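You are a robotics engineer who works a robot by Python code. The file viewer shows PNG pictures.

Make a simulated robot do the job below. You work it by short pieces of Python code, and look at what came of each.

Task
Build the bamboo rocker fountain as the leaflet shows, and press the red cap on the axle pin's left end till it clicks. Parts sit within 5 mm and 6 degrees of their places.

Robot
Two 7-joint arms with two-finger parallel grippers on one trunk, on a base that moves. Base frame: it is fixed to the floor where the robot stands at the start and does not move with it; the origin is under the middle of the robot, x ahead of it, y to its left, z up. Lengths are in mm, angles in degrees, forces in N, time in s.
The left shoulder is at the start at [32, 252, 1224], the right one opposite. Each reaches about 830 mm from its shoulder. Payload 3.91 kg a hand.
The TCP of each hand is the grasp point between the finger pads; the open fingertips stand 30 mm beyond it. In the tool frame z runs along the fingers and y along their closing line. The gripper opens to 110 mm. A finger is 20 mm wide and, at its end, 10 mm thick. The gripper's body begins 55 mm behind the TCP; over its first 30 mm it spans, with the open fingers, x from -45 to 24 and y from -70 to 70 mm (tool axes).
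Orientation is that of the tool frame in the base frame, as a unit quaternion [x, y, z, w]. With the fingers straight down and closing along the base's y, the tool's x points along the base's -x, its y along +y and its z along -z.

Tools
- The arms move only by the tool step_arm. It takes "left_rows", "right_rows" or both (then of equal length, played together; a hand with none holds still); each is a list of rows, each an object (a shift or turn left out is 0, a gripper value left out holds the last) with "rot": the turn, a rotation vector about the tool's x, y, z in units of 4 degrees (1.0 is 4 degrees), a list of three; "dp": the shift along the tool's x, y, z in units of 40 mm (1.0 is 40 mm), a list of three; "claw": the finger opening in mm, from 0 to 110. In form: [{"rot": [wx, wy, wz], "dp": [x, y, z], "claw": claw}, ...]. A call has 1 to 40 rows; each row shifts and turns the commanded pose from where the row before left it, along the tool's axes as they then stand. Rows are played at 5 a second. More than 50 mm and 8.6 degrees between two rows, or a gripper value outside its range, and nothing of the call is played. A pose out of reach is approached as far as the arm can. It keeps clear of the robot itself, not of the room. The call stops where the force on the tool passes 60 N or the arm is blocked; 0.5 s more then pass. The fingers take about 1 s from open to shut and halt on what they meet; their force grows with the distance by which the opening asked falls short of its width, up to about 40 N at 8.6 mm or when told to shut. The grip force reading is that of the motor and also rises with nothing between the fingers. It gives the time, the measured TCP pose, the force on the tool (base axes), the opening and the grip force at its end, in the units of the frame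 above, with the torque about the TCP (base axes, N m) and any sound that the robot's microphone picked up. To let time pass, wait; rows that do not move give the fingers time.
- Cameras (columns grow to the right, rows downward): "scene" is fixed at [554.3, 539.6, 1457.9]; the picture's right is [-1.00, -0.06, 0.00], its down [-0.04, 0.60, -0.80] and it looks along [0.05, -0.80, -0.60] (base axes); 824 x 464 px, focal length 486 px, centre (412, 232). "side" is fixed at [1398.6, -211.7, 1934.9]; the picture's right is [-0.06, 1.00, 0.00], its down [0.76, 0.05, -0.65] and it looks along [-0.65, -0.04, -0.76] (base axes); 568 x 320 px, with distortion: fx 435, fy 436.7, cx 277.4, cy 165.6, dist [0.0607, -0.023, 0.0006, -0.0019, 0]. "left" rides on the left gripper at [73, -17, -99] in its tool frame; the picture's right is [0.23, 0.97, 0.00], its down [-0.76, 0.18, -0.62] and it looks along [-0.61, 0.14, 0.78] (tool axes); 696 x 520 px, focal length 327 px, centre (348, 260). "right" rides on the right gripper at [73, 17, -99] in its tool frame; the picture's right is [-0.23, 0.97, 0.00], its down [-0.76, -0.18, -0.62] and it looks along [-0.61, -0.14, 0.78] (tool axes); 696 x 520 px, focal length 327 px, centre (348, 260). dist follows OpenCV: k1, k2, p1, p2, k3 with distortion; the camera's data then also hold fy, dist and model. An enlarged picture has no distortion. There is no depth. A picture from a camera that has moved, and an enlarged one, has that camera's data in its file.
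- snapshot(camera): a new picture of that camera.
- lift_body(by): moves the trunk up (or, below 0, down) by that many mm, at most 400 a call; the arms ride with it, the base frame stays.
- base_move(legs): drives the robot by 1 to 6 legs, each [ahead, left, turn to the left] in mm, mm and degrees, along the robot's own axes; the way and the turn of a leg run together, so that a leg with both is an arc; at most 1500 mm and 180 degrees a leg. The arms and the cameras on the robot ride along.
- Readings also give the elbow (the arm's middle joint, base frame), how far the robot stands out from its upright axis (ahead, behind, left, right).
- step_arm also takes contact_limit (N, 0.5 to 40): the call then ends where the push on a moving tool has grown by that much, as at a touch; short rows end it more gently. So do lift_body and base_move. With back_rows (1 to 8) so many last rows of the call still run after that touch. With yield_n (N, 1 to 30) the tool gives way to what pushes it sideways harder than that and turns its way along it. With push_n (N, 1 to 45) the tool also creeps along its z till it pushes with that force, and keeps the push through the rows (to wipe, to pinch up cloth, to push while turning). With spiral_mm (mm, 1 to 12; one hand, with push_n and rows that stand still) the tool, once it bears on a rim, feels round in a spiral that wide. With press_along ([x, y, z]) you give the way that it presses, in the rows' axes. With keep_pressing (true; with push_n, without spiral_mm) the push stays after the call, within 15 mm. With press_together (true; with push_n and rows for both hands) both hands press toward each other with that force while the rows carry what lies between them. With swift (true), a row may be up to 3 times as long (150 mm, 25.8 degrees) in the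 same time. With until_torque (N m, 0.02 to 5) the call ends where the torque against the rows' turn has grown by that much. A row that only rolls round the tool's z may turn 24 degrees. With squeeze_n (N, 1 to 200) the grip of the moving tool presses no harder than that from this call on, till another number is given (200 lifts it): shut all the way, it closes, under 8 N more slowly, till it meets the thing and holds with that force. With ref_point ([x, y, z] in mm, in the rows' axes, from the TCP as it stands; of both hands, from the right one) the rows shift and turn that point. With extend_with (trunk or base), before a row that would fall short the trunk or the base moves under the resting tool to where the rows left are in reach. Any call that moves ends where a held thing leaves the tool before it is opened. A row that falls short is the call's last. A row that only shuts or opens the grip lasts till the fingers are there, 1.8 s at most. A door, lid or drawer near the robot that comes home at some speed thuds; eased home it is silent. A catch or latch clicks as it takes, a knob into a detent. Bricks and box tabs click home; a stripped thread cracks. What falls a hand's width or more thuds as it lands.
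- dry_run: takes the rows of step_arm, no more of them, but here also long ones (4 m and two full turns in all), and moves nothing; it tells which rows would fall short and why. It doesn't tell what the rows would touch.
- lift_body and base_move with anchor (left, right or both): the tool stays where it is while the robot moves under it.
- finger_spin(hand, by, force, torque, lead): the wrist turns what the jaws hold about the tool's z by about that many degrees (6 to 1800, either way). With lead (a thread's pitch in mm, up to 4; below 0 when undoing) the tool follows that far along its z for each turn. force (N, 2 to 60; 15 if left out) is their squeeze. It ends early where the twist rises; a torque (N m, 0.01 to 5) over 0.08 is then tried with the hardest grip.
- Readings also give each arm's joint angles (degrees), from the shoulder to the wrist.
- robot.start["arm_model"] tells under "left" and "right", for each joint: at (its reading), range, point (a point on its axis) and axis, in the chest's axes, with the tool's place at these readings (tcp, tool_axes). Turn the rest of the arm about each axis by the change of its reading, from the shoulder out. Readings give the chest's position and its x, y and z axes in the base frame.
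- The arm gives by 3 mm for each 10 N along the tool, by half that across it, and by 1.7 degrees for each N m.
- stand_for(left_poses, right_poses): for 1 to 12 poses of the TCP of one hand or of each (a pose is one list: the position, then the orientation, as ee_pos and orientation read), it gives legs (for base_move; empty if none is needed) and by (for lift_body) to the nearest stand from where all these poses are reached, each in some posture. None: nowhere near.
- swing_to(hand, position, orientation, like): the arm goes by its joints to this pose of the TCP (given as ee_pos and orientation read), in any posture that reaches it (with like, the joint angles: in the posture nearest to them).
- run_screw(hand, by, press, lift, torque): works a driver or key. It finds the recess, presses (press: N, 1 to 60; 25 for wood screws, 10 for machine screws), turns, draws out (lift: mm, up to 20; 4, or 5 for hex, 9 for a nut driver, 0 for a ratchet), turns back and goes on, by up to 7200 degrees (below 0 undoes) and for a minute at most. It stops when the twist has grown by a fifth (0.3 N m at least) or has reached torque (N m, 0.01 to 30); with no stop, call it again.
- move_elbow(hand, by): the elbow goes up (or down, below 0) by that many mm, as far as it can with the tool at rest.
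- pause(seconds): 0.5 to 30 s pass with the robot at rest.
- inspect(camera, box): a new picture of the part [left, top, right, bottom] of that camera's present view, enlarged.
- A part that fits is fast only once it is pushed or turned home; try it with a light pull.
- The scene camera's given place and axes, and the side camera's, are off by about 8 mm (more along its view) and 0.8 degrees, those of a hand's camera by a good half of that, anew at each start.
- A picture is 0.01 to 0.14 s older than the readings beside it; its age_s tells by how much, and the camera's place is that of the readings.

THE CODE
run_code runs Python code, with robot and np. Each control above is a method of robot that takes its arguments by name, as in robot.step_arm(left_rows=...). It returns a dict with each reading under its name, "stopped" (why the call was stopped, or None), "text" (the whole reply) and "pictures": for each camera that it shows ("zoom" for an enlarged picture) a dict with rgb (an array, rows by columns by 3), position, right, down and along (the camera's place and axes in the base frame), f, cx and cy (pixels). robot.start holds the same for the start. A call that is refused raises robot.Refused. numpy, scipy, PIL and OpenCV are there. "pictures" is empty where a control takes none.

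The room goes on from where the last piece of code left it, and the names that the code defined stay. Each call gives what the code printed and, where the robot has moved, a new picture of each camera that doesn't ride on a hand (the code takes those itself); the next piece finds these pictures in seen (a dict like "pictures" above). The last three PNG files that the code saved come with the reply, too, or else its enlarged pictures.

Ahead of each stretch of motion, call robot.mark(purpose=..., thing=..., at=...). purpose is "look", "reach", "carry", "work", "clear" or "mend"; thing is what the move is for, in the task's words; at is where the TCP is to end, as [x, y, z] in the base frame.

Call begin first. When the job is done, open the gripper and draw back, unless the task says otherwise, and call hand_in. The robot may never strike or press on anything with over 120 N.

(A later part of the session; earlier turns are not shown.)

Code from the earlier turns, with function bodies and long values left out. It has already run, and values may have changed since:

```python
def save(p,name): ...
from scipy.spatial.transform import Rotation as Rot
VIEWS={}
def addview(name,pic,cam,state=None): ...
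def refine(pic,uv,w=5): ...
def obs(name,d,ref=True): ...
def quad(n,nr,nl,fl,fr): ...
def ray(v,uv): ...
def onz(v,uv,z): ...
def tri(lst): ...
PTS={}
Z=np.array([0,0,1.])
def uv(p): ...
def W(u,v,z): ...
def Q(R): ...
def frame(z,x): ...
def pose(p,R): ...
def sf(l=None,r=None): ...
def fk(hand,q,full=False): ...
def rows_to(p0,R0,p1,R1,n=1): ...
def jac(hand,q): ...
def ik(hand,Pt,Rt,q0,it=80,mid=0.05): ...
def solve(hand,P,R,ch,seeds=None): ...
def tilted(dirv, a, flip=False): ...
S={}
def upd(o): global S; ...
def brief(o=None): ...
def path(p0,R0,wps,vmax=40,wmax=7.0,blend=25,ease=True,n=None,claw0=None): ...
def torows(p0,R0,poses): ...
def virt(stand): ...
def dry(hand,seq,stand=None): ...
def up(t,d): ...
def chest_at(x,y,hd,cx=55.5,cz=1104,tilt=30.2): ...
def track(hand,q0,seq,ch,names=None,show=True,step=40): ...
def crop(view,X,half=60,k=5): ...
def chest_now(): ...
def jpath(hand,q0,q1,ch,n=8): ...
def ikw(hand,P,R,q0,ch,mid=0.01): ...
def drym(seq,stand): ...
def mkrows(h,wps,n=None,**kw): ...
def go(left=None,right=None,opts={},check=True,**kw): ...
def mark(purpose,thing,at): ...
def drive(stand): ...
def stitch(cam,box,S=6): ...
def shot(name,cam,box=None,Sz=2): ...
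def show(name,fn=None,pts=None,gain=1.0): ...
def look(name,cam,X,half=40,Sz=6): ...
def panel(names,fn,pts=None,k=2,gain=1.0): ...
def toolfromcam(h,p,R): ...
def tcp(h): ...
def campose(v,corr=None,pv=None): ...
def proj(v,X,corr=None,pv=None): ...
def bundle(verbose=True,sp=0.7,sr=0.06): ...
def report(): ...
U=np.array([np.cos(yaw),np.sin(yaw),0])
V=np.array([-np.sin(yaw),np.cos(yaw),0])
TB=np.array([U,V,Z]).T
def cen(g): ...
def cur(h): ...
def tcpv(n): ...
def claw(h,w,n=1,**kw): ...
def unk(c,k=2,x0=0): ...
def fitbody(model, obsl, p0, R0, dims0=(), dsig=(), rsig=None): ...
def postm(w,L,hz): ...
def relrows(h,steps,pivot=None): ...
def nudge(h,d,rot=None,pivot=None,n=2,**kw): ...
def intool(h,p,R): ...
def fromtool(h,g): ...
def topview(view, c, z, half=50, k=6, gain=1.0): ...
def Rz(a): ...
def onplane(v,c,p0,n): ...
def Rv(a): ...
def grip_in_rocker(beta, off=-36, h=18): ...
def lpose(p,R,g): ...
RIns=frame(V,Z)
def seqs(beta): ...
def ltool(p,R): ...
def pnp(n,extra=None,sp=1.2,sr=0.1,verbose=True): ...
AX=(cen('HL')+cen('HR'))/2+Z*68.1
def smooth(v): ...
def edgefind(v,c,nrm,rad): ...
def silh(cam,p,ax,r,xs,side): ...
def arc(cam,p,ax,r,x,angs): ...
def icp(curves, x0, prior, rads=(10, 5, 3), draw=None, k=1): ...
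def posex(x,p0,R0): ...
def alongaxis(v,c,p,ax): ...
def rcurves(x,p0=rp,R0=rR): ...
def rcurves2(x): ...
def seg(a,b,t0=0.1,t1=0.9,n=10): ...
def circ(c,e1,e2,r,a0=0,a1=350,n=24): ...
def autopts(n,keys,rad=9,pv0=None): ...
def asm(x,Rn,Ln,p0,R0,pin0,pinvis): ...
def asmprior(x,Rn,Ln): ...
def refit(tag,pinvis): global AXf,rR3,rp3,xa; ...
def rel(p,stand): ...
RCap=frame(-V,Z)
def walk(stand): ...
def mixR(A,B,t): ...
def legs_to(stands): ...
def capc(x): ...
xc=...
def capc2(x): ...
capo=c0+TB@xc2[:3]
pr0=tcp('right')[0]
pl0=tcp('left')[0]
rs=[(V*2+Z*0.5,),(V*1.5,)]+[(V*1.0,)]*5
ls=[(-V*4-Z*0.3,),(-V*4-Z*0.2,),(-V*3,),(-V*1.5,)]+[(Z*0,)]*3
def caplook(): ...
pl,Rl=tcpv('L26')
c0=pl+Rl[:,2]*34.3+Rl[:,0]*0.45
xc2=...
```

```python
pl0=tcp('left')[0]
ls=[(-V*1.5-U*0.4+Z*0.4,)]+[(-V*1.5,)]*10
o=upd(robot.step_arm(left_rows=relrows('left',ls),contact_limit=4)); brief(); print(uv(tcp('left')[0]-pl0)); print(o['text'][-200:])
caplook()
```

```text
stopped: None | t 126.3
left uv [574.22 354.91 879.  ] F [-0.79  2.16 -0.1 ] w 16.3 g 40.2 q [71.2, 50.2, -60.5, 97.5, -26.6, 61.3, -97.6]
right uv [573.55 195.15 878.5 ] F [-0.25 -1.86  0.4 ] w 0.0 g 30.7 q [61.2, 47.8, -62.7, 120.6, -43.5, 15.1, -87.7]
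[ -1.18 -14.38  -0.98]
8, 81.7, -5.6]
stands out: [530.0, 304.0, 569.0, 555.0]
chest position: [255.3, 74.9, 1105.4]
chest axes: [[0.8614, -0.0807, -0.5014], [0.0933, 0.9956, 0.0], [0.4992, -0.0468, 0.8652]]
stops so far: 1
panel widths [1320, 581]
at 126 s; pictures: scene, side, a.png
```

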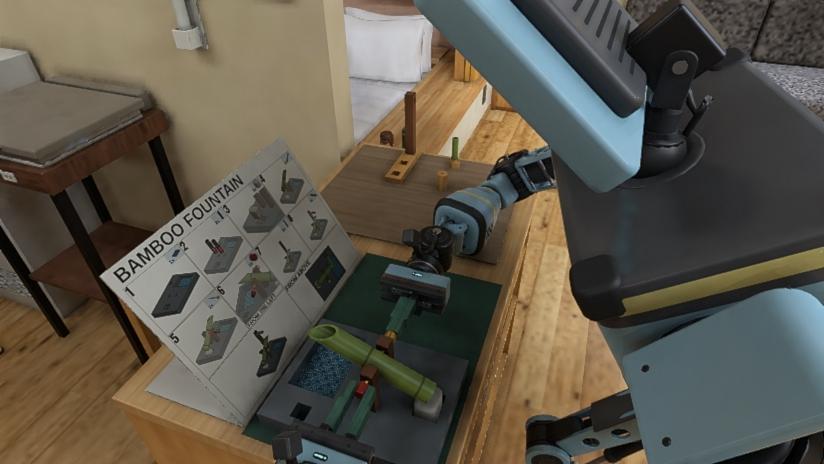

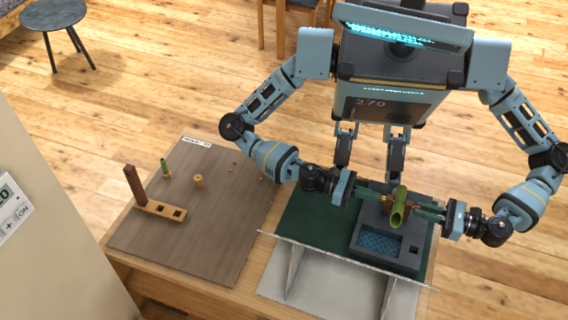

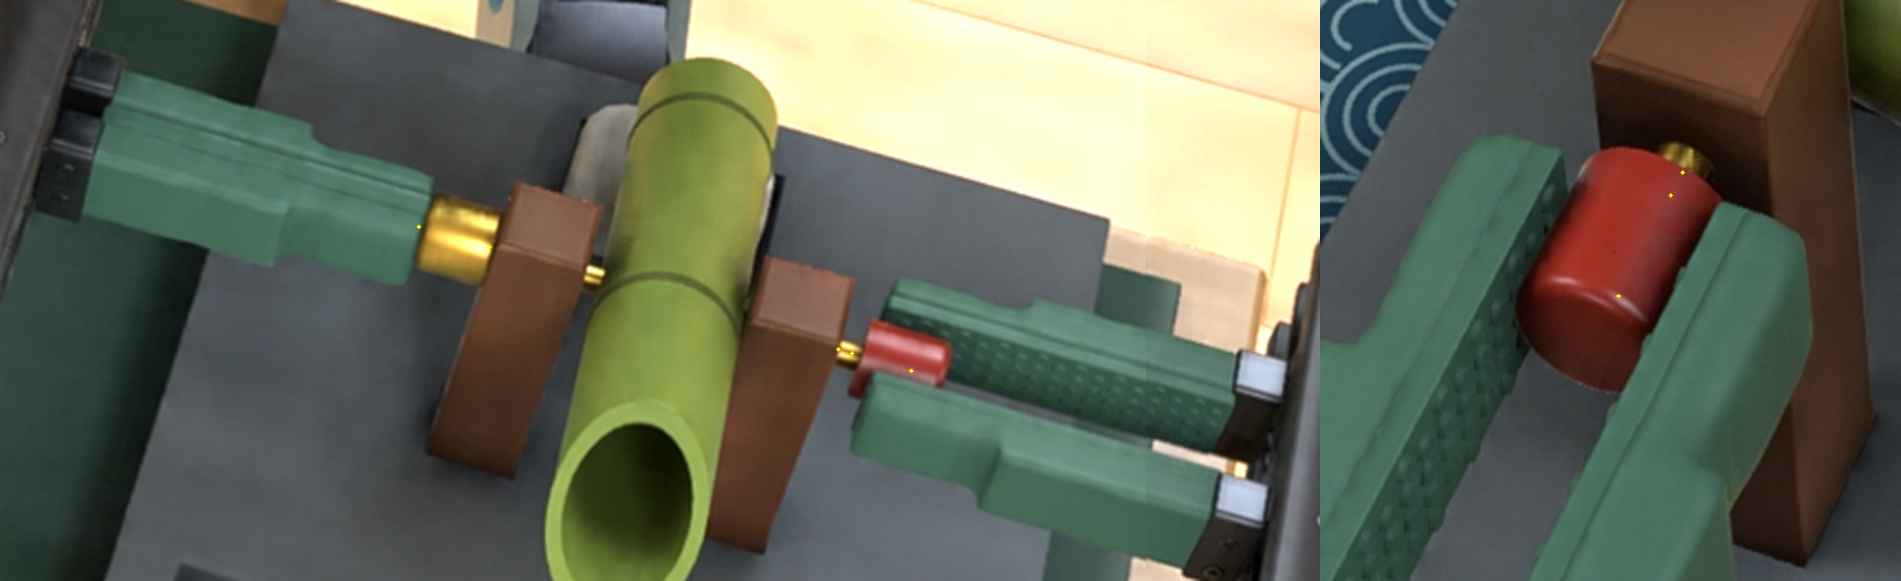

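```python
o=upd(robot.step_arm(left_rows=relrows('left',[(-V*1.0,)]*4),right_rows=relrows('right',[(V*1.0,)]*4))); brief(); print([l for l in o['text'].split('\n') if not l.startswith(('left_','right_','chest'))]); print([k for k in o if 'sound' in k or 'heard' in k])
caplook()
```

```text
stopped: None | t 127.5
left uv [574.31 354.63 879.5 ] F [-0.45 14.02 -0.8 ] w 16.3 g 40.1 q [71.2, 50.2, -60.4, 97.6, -26.7, 61.1, -97.4]
right uv [574.37 195.2  878.3 ] F [  0.76 -14.65   0.7 ] w 0.0 g 30.8 q [61.3, 47.8, -62.8, 120.6, -43.6, 14.9, -87.7]
['time: 127.5', "left joints allow a turn about the tool's z of: [100.0, -320.0]", "right joints allow a turn about the tool's z of: [360.0, -110.0]", 'trunk travel left (down, up): [-361.0, 154.0]', 'robot x, y, heading: [201.8, 81.7, -5.6]', 'stands out: [530.0, 304.0, 570.0, 555.0]', 'heard: snap', 'stops so far: 1']
['heard']
panel widths [1320, 581]
at 128 s; pictures: scene, side, a.png
```

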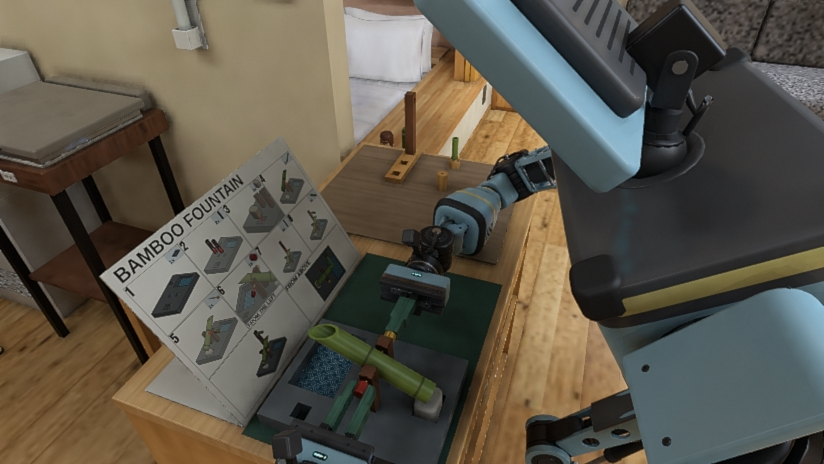

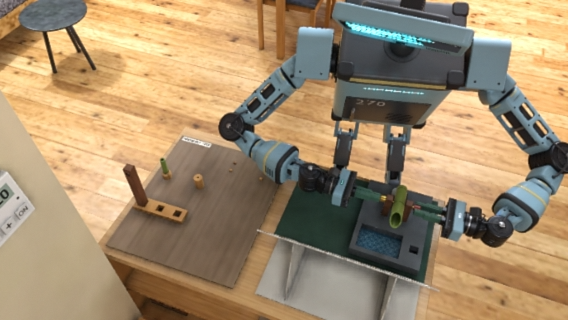

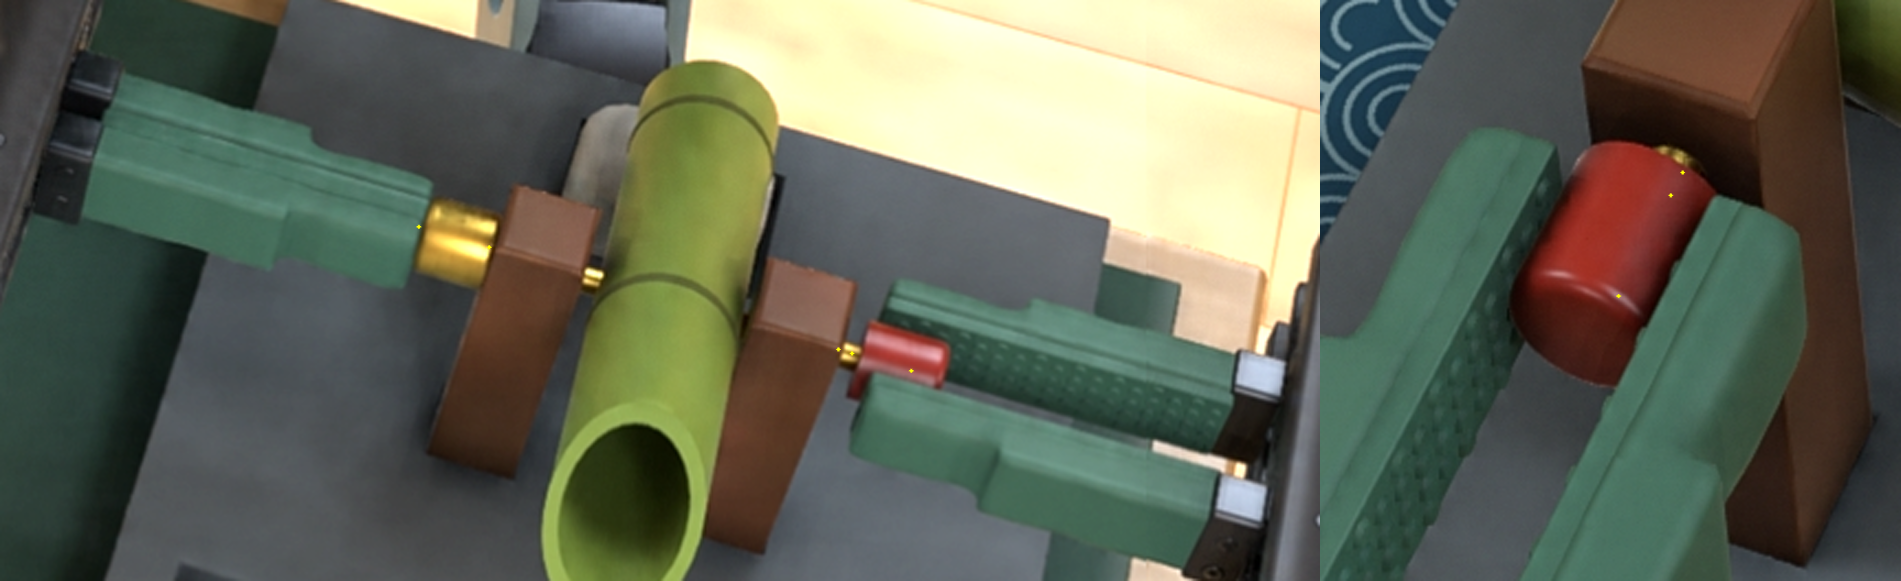

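```python
mark('work','red cap',tcp('left')[0]+V*1.5)
o=upd(robot.step_arm(left_rows=relrows('left',[(V*2.3,)]*2+[(V*0.9,)]*2+[(Z*0,)]*2),right_rows=relrows('right',[(-V*2.3,)]*2+[(-V*3,)]*2+[(Z*0,)]*2))); brief(); print(o.get('heard'))
caplook()
```

```text
stopped: None | t 128.8
left uv [574.01 355.26 878.2 ] F [ 0.03 -0.41  0.  ] w 16.3 g 40.1 q [71.0, 50.2, -60.3, 97.5, -26.6, 61.4, -97.6]
right uv [573.97 189.51 877.8 ] F [ 0.47 -0.17 -0.5 ] w 0.0 g 30.7 q [60.1, 48.6, -61.6, 121.0, -43.2, 15.8, -88.2]
None
panel widths [1320, 581]
at 129 s; pictures: scene, side, a.png
```

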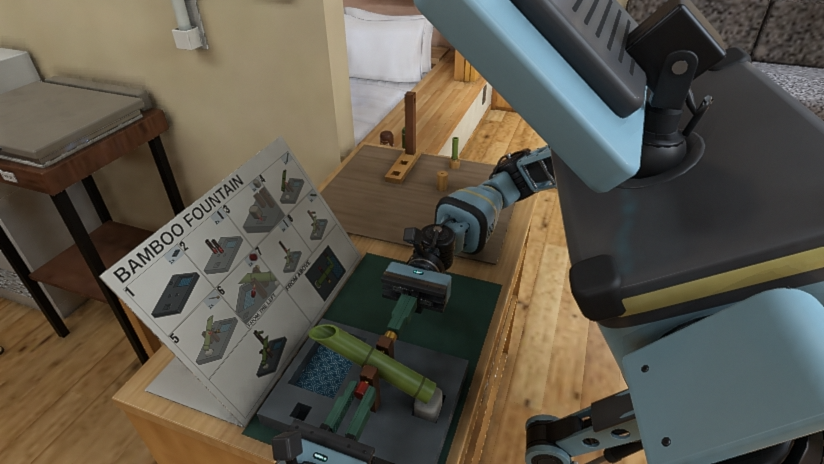

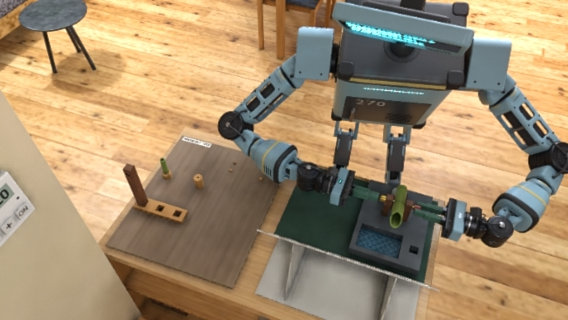

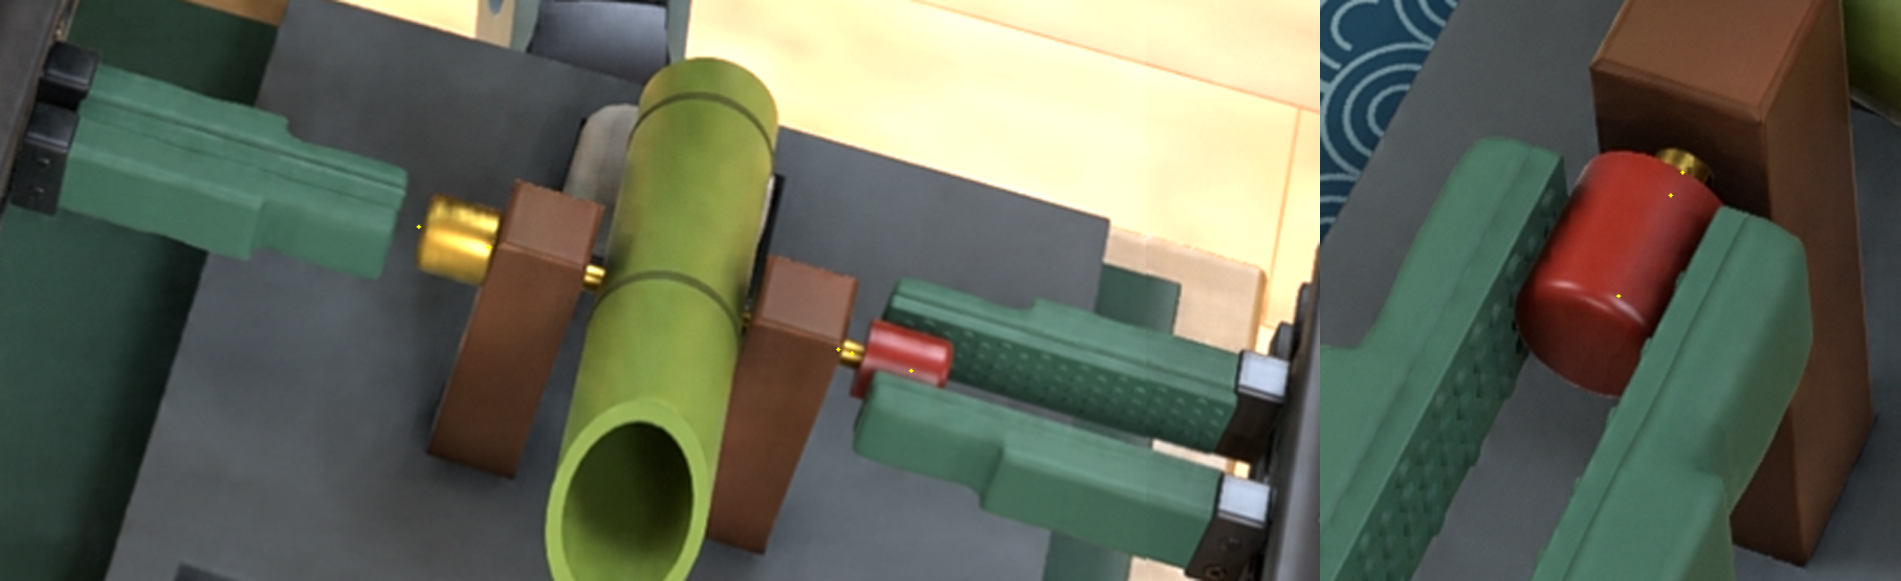

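```python
print('mouth tip',uv(onplane('R16',(1147,150),AX,V)),uv(onplane('L25',(233,269),AX,V)))
print('PT hole',uv(tri([('R9',(1267,432)),('ST',(387.5,124))])),'PT',uv(cen('PT')))
RPT=tilted(-V,10); PTg=cen('PT')-Z*20-RPT[:,2]*11; RHT=tilted(U,10)
pl,Rl=tcp('left'); pr,Rr_=tcp('right')
Rlp=Rz(25)@RCap
sqL=[(pl+V*45,Rl,30),(W(520,520,950),Rlp,40)]
sqR=[(pr-V*55+Z*12,Rr_,0),(W(660,20,950),mixR(RIns,RPT,0.4),30),(W(770,-250,985),mixR(RIns,RPT,0.92),50),(PTg+V*70+Z*15,RPT,50),(PTg,RPT,50)]
track('left',S['left_joint angles'],sqL,chest_now())
sq2=[(PTg+Z*40,RPT),(W(760,-200,1010),RPT),(W(735,100,1008),mixR(RPT,RHT,.6)),(W(725,290,1008),RHT),(W(722,352,1008),RHT),(W(665,352,1000),RHT),(W(665,352,968),RHT)]
track('right',S['right_joint angles'],sqR+sq2,chest_now())
print(dry('left',sqL),dry('right',sqR+sq2[:2]))
```

```text
mouth tip [681.01 278.01 902.9 ] [680.71 278.01 902.95]
PT hole [ 788.48 -469.6   955.64] PT [ 799.68 -468.36  974.98]
0 [573. 400. 879.] q [ 69.  52. -55.  93. -26.  69. -98.] m 46 e 0 elbow [280. 674. 932.]
1 [520. 520. 950.] q [  40.   83.  -30.  110.   -1.   54. -111.] m 34 e 0 elbow [ 148.  727. 1046.]
0 [573. 134. 890.] q [ 50.  55. -49. 124. -41.  23. -89.] m 20 e 0 elbow [ 433. -330.  906.]
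1 [660.  20. 950.] q [ 92.  72. -61. 120. -67.  54. -40.] m 17 e 0 elbow [ 473. -370. 1047.]
2 [ 770. -250.  985.] q [124.  70. -81.  86. -91. 103. -62.] m 12 e 0 elbow [ 492. -361. 1109.]
3 [ 800. -396.  981.] q [ 128.   69.  -88.   62. -102.  100.  -87.] m 12 e 0 elbow [ 495. -358. 1117.]
4 [ 800. -466.  966.] q [ 127.   67.  -89.   45. -103.   96. -101.] m 17 e 0 elbow [ 505. -350. 1115.]
5 [ 800. -466. 1006.] q [ 133.   65.  -90.   42. -105.  100. -104.] m 15 e 0 elbow [ 511. -343. 1132.]
6 [ 760. -200. 1010.] q [134.  65. -91.  93. -91. 107. -51.] m 7 e 0 elbow [ 513. -341. 1135.]
7 [ 735.  100. 1008.] q [136.  30. -95.  94. -85.  96. -69.] m 9 e 0 elbow [ 606. -171. 1178.]
8 [ 725.  290. 1008.] q [ 134.    2.  -94.   68.  -85.   90. -102.] m 21 e 0 elbow [ 603.   -5. 1175.]
9 [ 722.  352. 1008.] q [ 133.  -12.  -93.   50.  -86.   91. -107.] m 11 e 0 elbow [ 575.   66. 1167.]
10 [ 665.  352. 1000.] q [135.  -8. -93.  66. -85.  90. -94.] m 14 e 0 elbow [ 583.   48. 1175.]
11 [665. 352. 968.] q [132.  -8. -95.  68. -87.  88. -92.] m 15 e 0 elbow [ 588.   47. 1158.]
every row is in reach every row is in reach
at 129 s; pictures: scene, side
```

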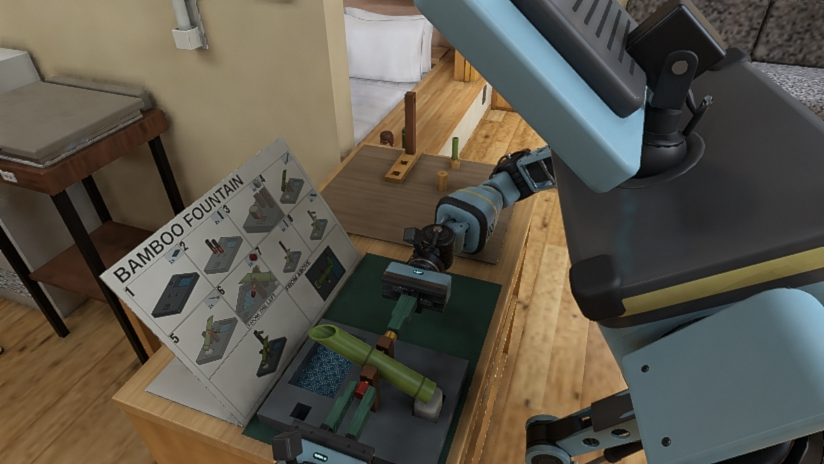

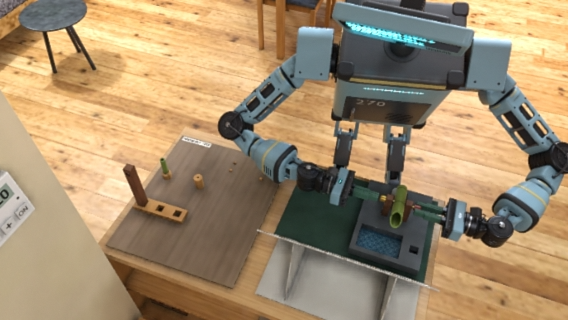

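```python
mark('clear','red cap',sqL[-1][0])
claw('left',30)
mark('reach','tall post',PTg)
go(left=sqL,right=sqR,vmax=40,blend=14); brief(); print(uv(tcp('right')[0]),uv(PTg))
shot('R27','right',[150,0,550,330],3); show('R27',pts=PTS)
look('dA','side',AX,(45,45)); look('sA','scene',AX,(60,50)); panel(['dA','sA'],'a.png',[AX+V*d for d in (-55,-39,39,42)],k=1.5,gain=1.3)
```

```text
stopped: None | t 134.4
left uv [522.   519.74 951.1 ] F [-0.57  0.13  0.1 ] w 39.6 g 0.1 q [51.1, 84.0, -44.3, 109.8, 0.8, 54.1, -113.9]
right uv [ 798.07 -467.8   969.1 ] F [-0.31  0.32 -0.2 ] w 50.5 g 0.0 q [117.1, 67.2, -71.5, 45.4, -112.2, 98.7, -102.3]
[ 797.97 -468.29  968.11] [ 799.68 -466.45  965.82]
panel widths [810, 1080]
at 134 s; pictures: scene, side, R27.png, a.png
```

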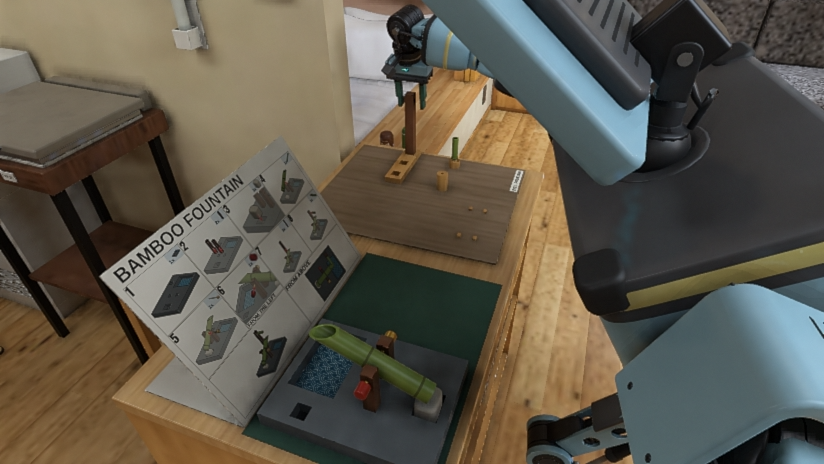

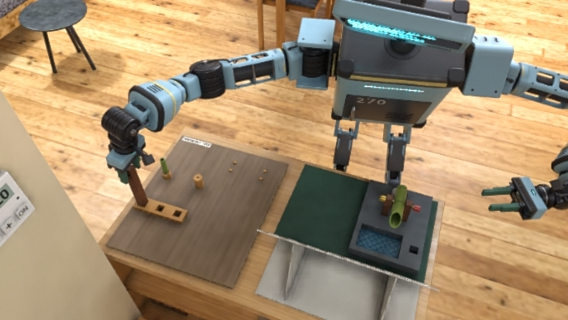

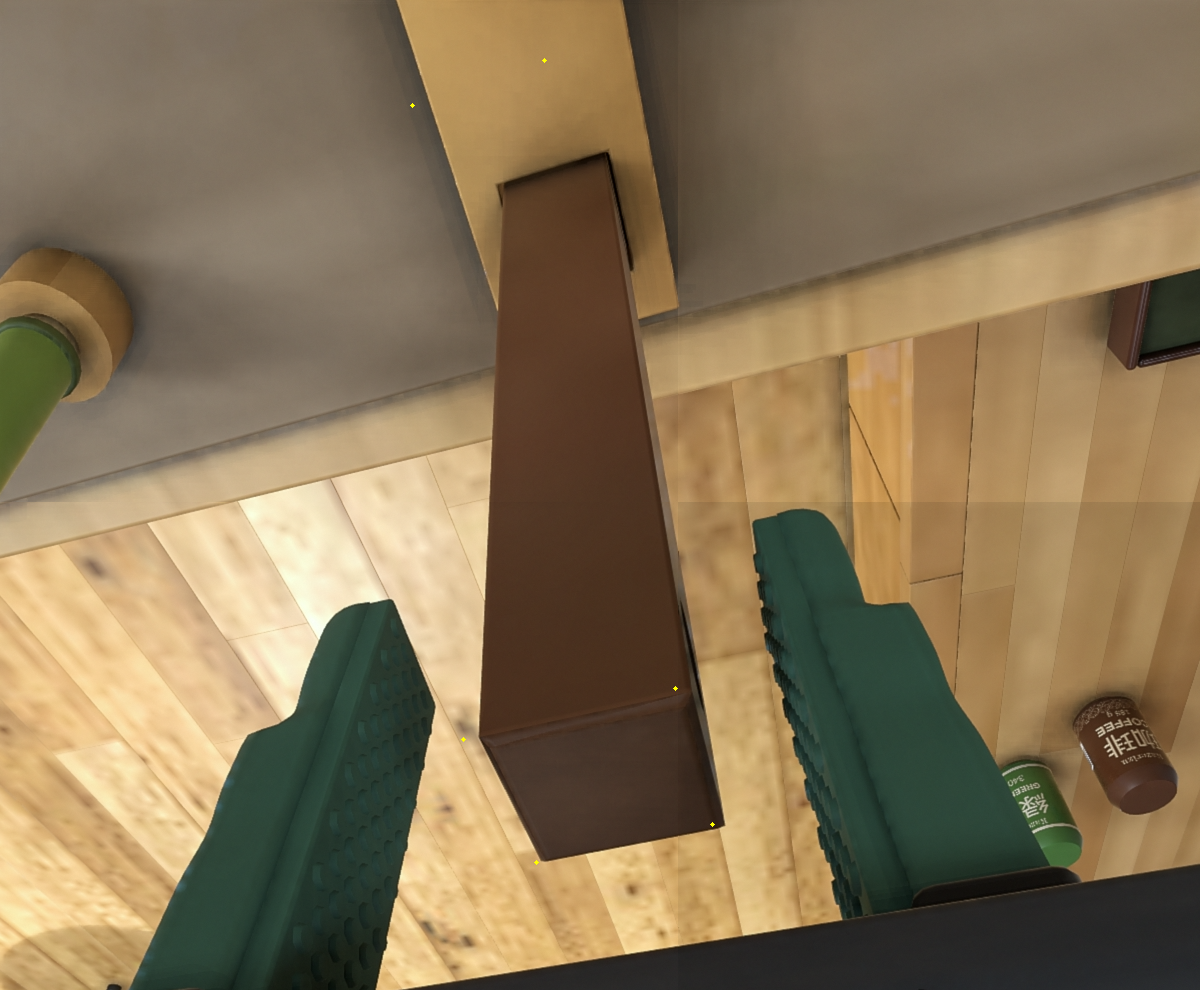

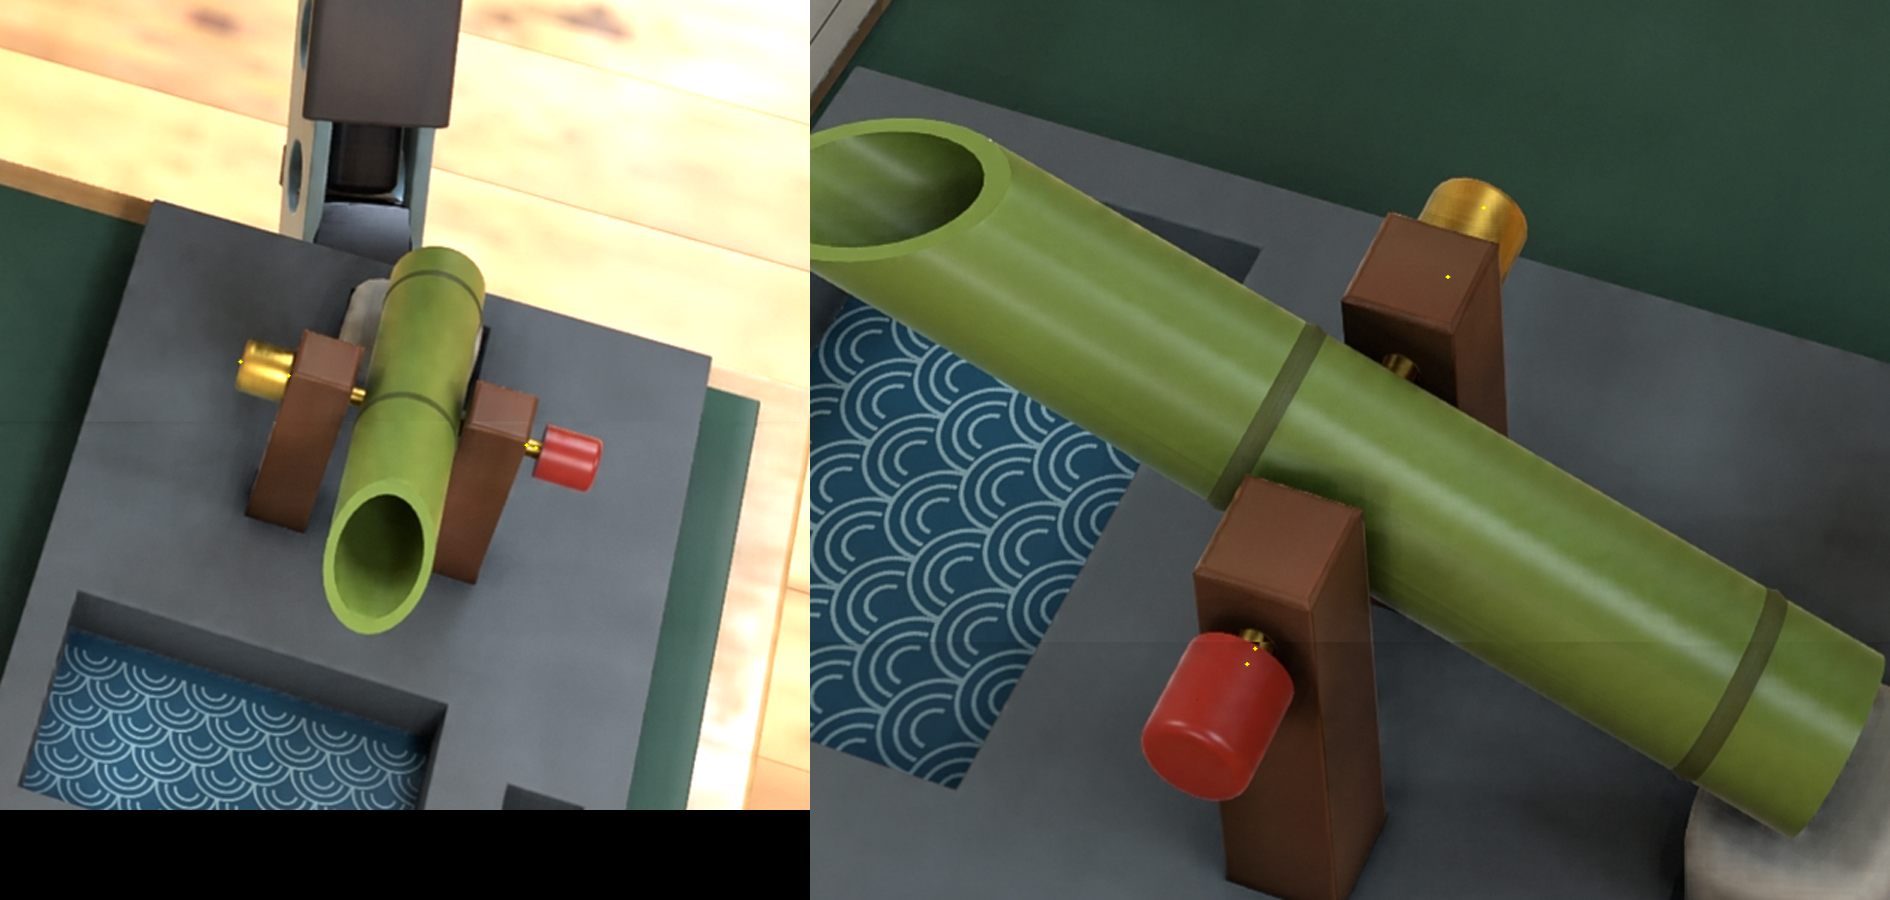

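```python
ptc=np.mean([onz('R27',c,974.5) for c in [(480,740),(691,690),(724,826),(542,862)]],0); pg,Rg=tcp('right'); print(uv(ptc),uv(pg))
d=(ptc-Z*20-RPT[:,2]*11)-pg; d[2]=-1.0; print(uv(d))
upd(robot.step_arm(right_rows=relrows('right',[(d*0.6,None,42),(d*0.4,None,34)]))); claw('right',0); brief()
pg,Rg=tcp('right'); G=intool('right',ptc-Z*187,TB); G=(G[0]*[1,0,1],G[1]); print(G[0])
RHT=Rz(90)@Rg; tgt=cen('HT')+Z*9-RHT@G[0]; print(uv(tgt))
zc=pg[2]+42
mark('carry','tall post',tgt)
go(right=[(pg+Z*30,Rg),(W(790,-420,zc),Rg),(W(750,-200,zc),Rg),(W(726,80,zc),mixR(Rg,RHT,.6)),(W(722,290,zc),RHT),(W(716,350,zc),RHT),(tgt+Z*6+U*8,RHT),(tgt,RHT)],vmax=38,blend=10); brief()
pb,Rb=fromtool('right',G); Rb=Rb@Rz(-90); print('pred err',uv(pb-cen('HT')))
corn=[pb+Rb@np.array(v) for k,v in postm(24,187,168).items()]
shot('R28','right',[150,0,600,330],3); show('R28',pts={**PTS,**dict(enumerate(corn))})
look('s2','scene',cen('HT')+Z*5,25);look('d2','side',cen('HT')+Z*5,25); panel(['s2','d2'],'a.png',list(PTS.values())+corn,k=3,gain=1.5)
```

```text
[ 800.93 -469.48  974.5 ] [ 797.97 -468.29  968.11]
[ 2.96  0.73 -1.  ]
stopped: None | t 135.6
left uv [521.93 519.61 951.  ] F [ 0.32 -0.    0.6 ] w 39.6 g 0.1 q [51.1, 84.0, -44.3, 109.8, 0.8, 54.2, -113.9]
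right uv [ 800.65 -466.67  966.6 ] F [-1.02 -0.43 -0.7 ] w 23.4 g 40.1 q [117.2, 66.4, -71.5, 44.3, -112.4, 98.5, -102.6]
[ 28.87   0.   176.66]
[666.13 352.62 998.01]
stopped: None | t 141.3
left uv [521.97 519.83 951.  ] F [-0.66  0.42 -0.2 ] w 39.6 g 0.1 q [48.9, 82.9, -42.9, 109.0, -0.2, 54.4, -113.8]
right uv [665.24 352.7  996.2 ] F [-0.32  0.   -1.  ] w 23.4 g 40.0 q [126.1, -8.0, -85.6, 66.7, -95.1, 95.5, -93.4]
pred err [-2.62 -1.25  5.89]
panel widths [900, 900]
at 141 s; pictures: scene, side, R28.png, a.png
```

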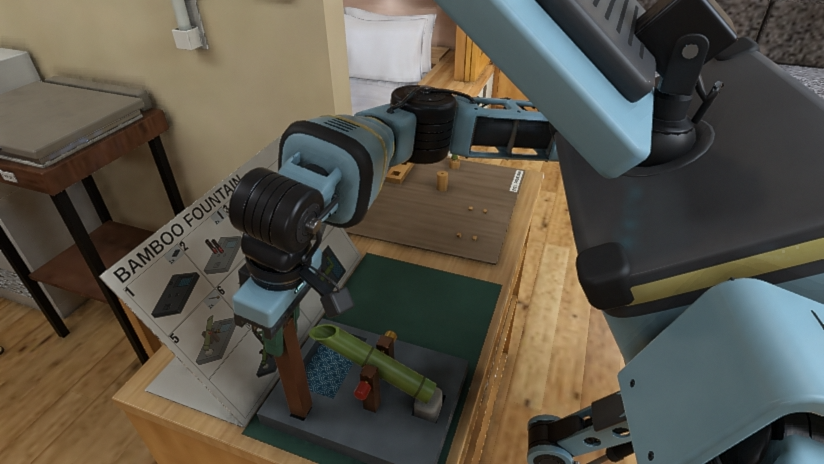

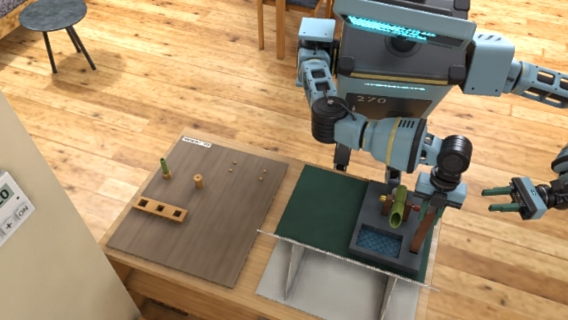

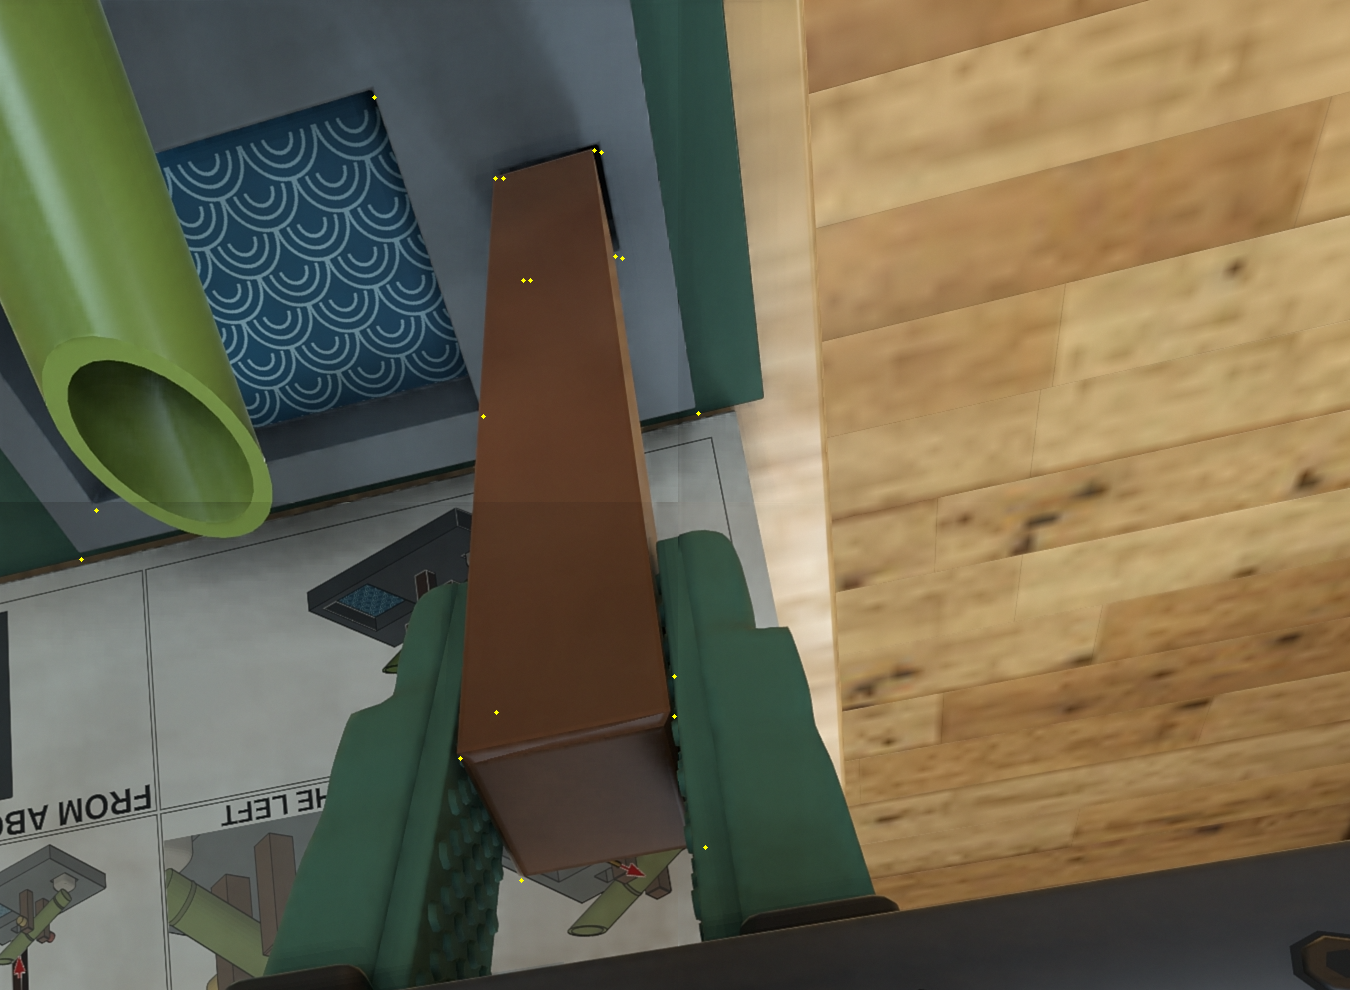

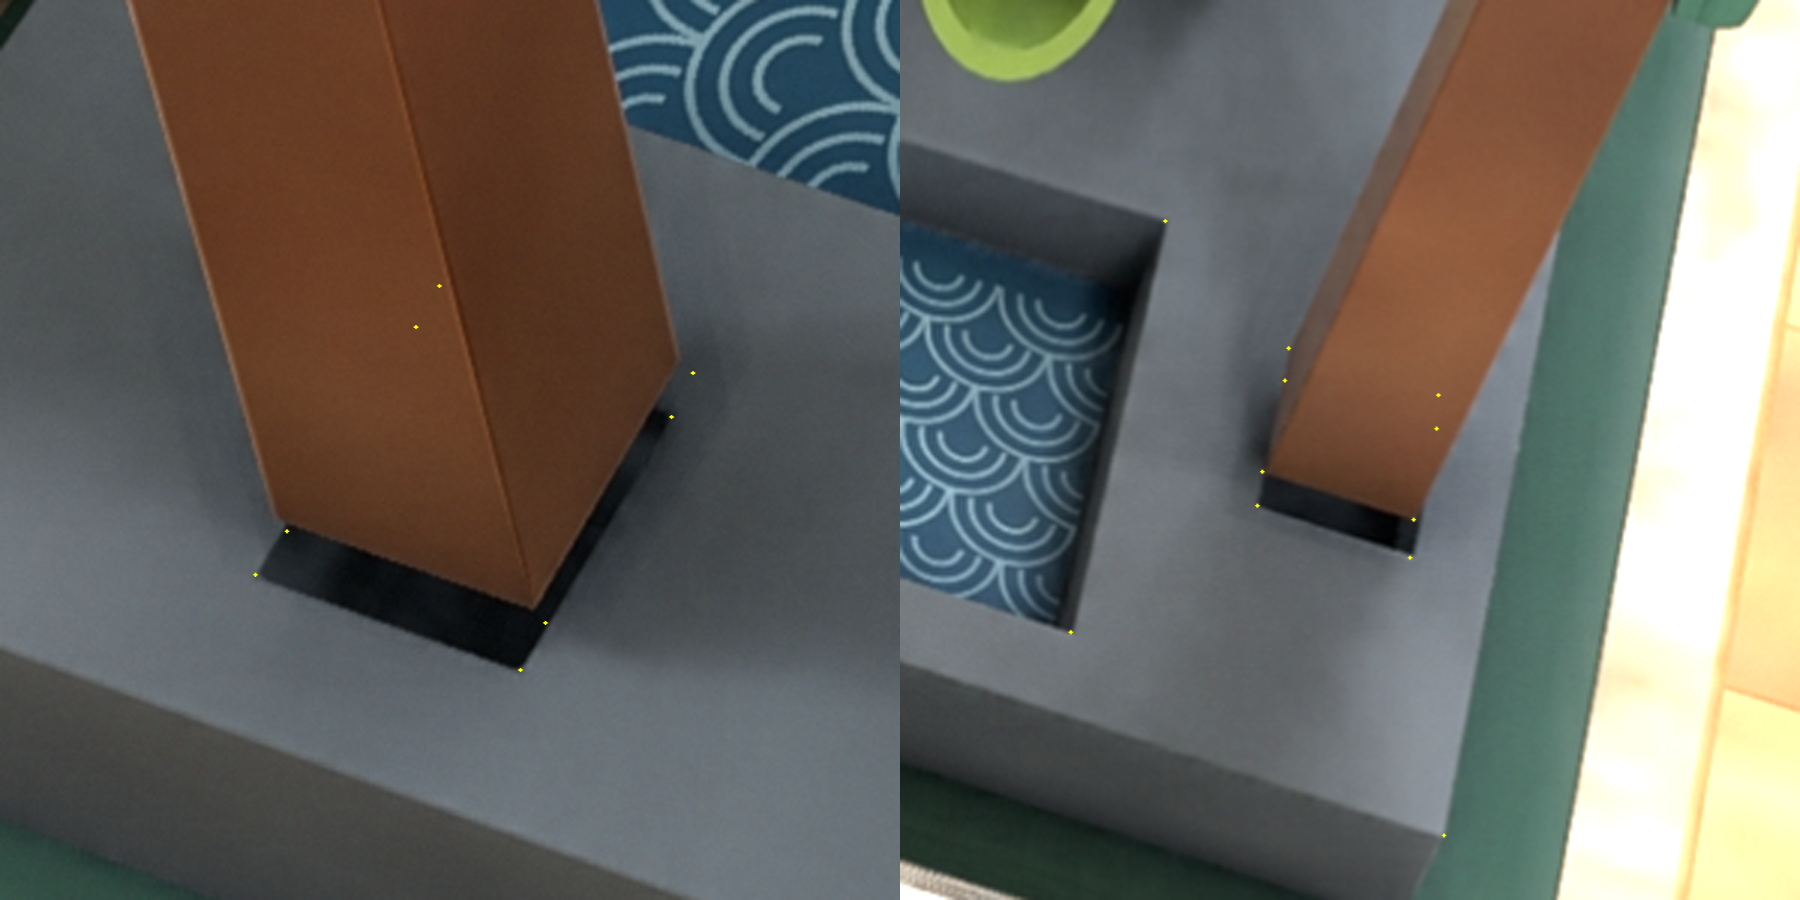

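```python
obs('R28',{'P_nl':(373,89),'HT_nl':(599,144),'B_fr':(79,553),'P_fr':(94,502),'B_fl':(696,408)}); pnp('R28',sp=2)
ob=[('s2','bfl',unk((277,518),3),.6),('s2','bnl',unk((535,610),3),.6),('s2','bnr',unk((681,360),3),.6),('d2','bfr',unk((1266,473),3,900),.6),('d2','bfl',unk((1421,519),3,900),.6),
('R28','bnr',(495,179),1),('R28','bnl',(594,151),1),('R28','tnr',(458,755),3),('R28','tnl',(670,711),3),('R28','tfr',(527,878),3)]
pb,Rb,dT=fitbody(postm,ob,pb,Rb,(23.9,187,168),(.3,3,.1))
e=pb-cen('HT'); print('err',uv(e))
nudge('right',-e+Z*2.0,rot=Rot.from_matrix(TB@Rb.T).as_rotvec(degrees=True)*0.8,pivot=pb,n=2); brief()
look('s2','scene',cen('HT'),20);look('d2','side',cen('HT'),20)
panel(['s2','d2'],'a.png',[PTS['HT_'+k] for k in ('fr','fl','nl','nr')],k=4,gain=1.7)
```

```text
R28 pv [ 0.89  2.08 -0.51 -0.01  0.01 -0.07] res px [0.4 1.1]
pos uv [666.67 352.   817.63] rot uv [-0.14 -0.13  0.64] dims [ 23.83 187.34 168.  ] res 2.7
err [-1.78 -0.96  7.61]
stopped: None | t 142.8
left uv [521.93 519.61 951.  ] F [ 0.28 -0.54  0.5 ] w 39.6 g 0.0 q [48.9, 82.9, -42.9, 109.0, -0.2, 54.4, -113.8]
right uv [667.53 351.43 993.1 ] F [-0.45 -0.25 -1.  ] w 23.4 g 39.7 q [125.7, -7.8, -86.0, 66.9, -95.7, 94.9, -92.9]
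panel widths [960, 960]
at 143 s; pictures: scene, side, a.png
```

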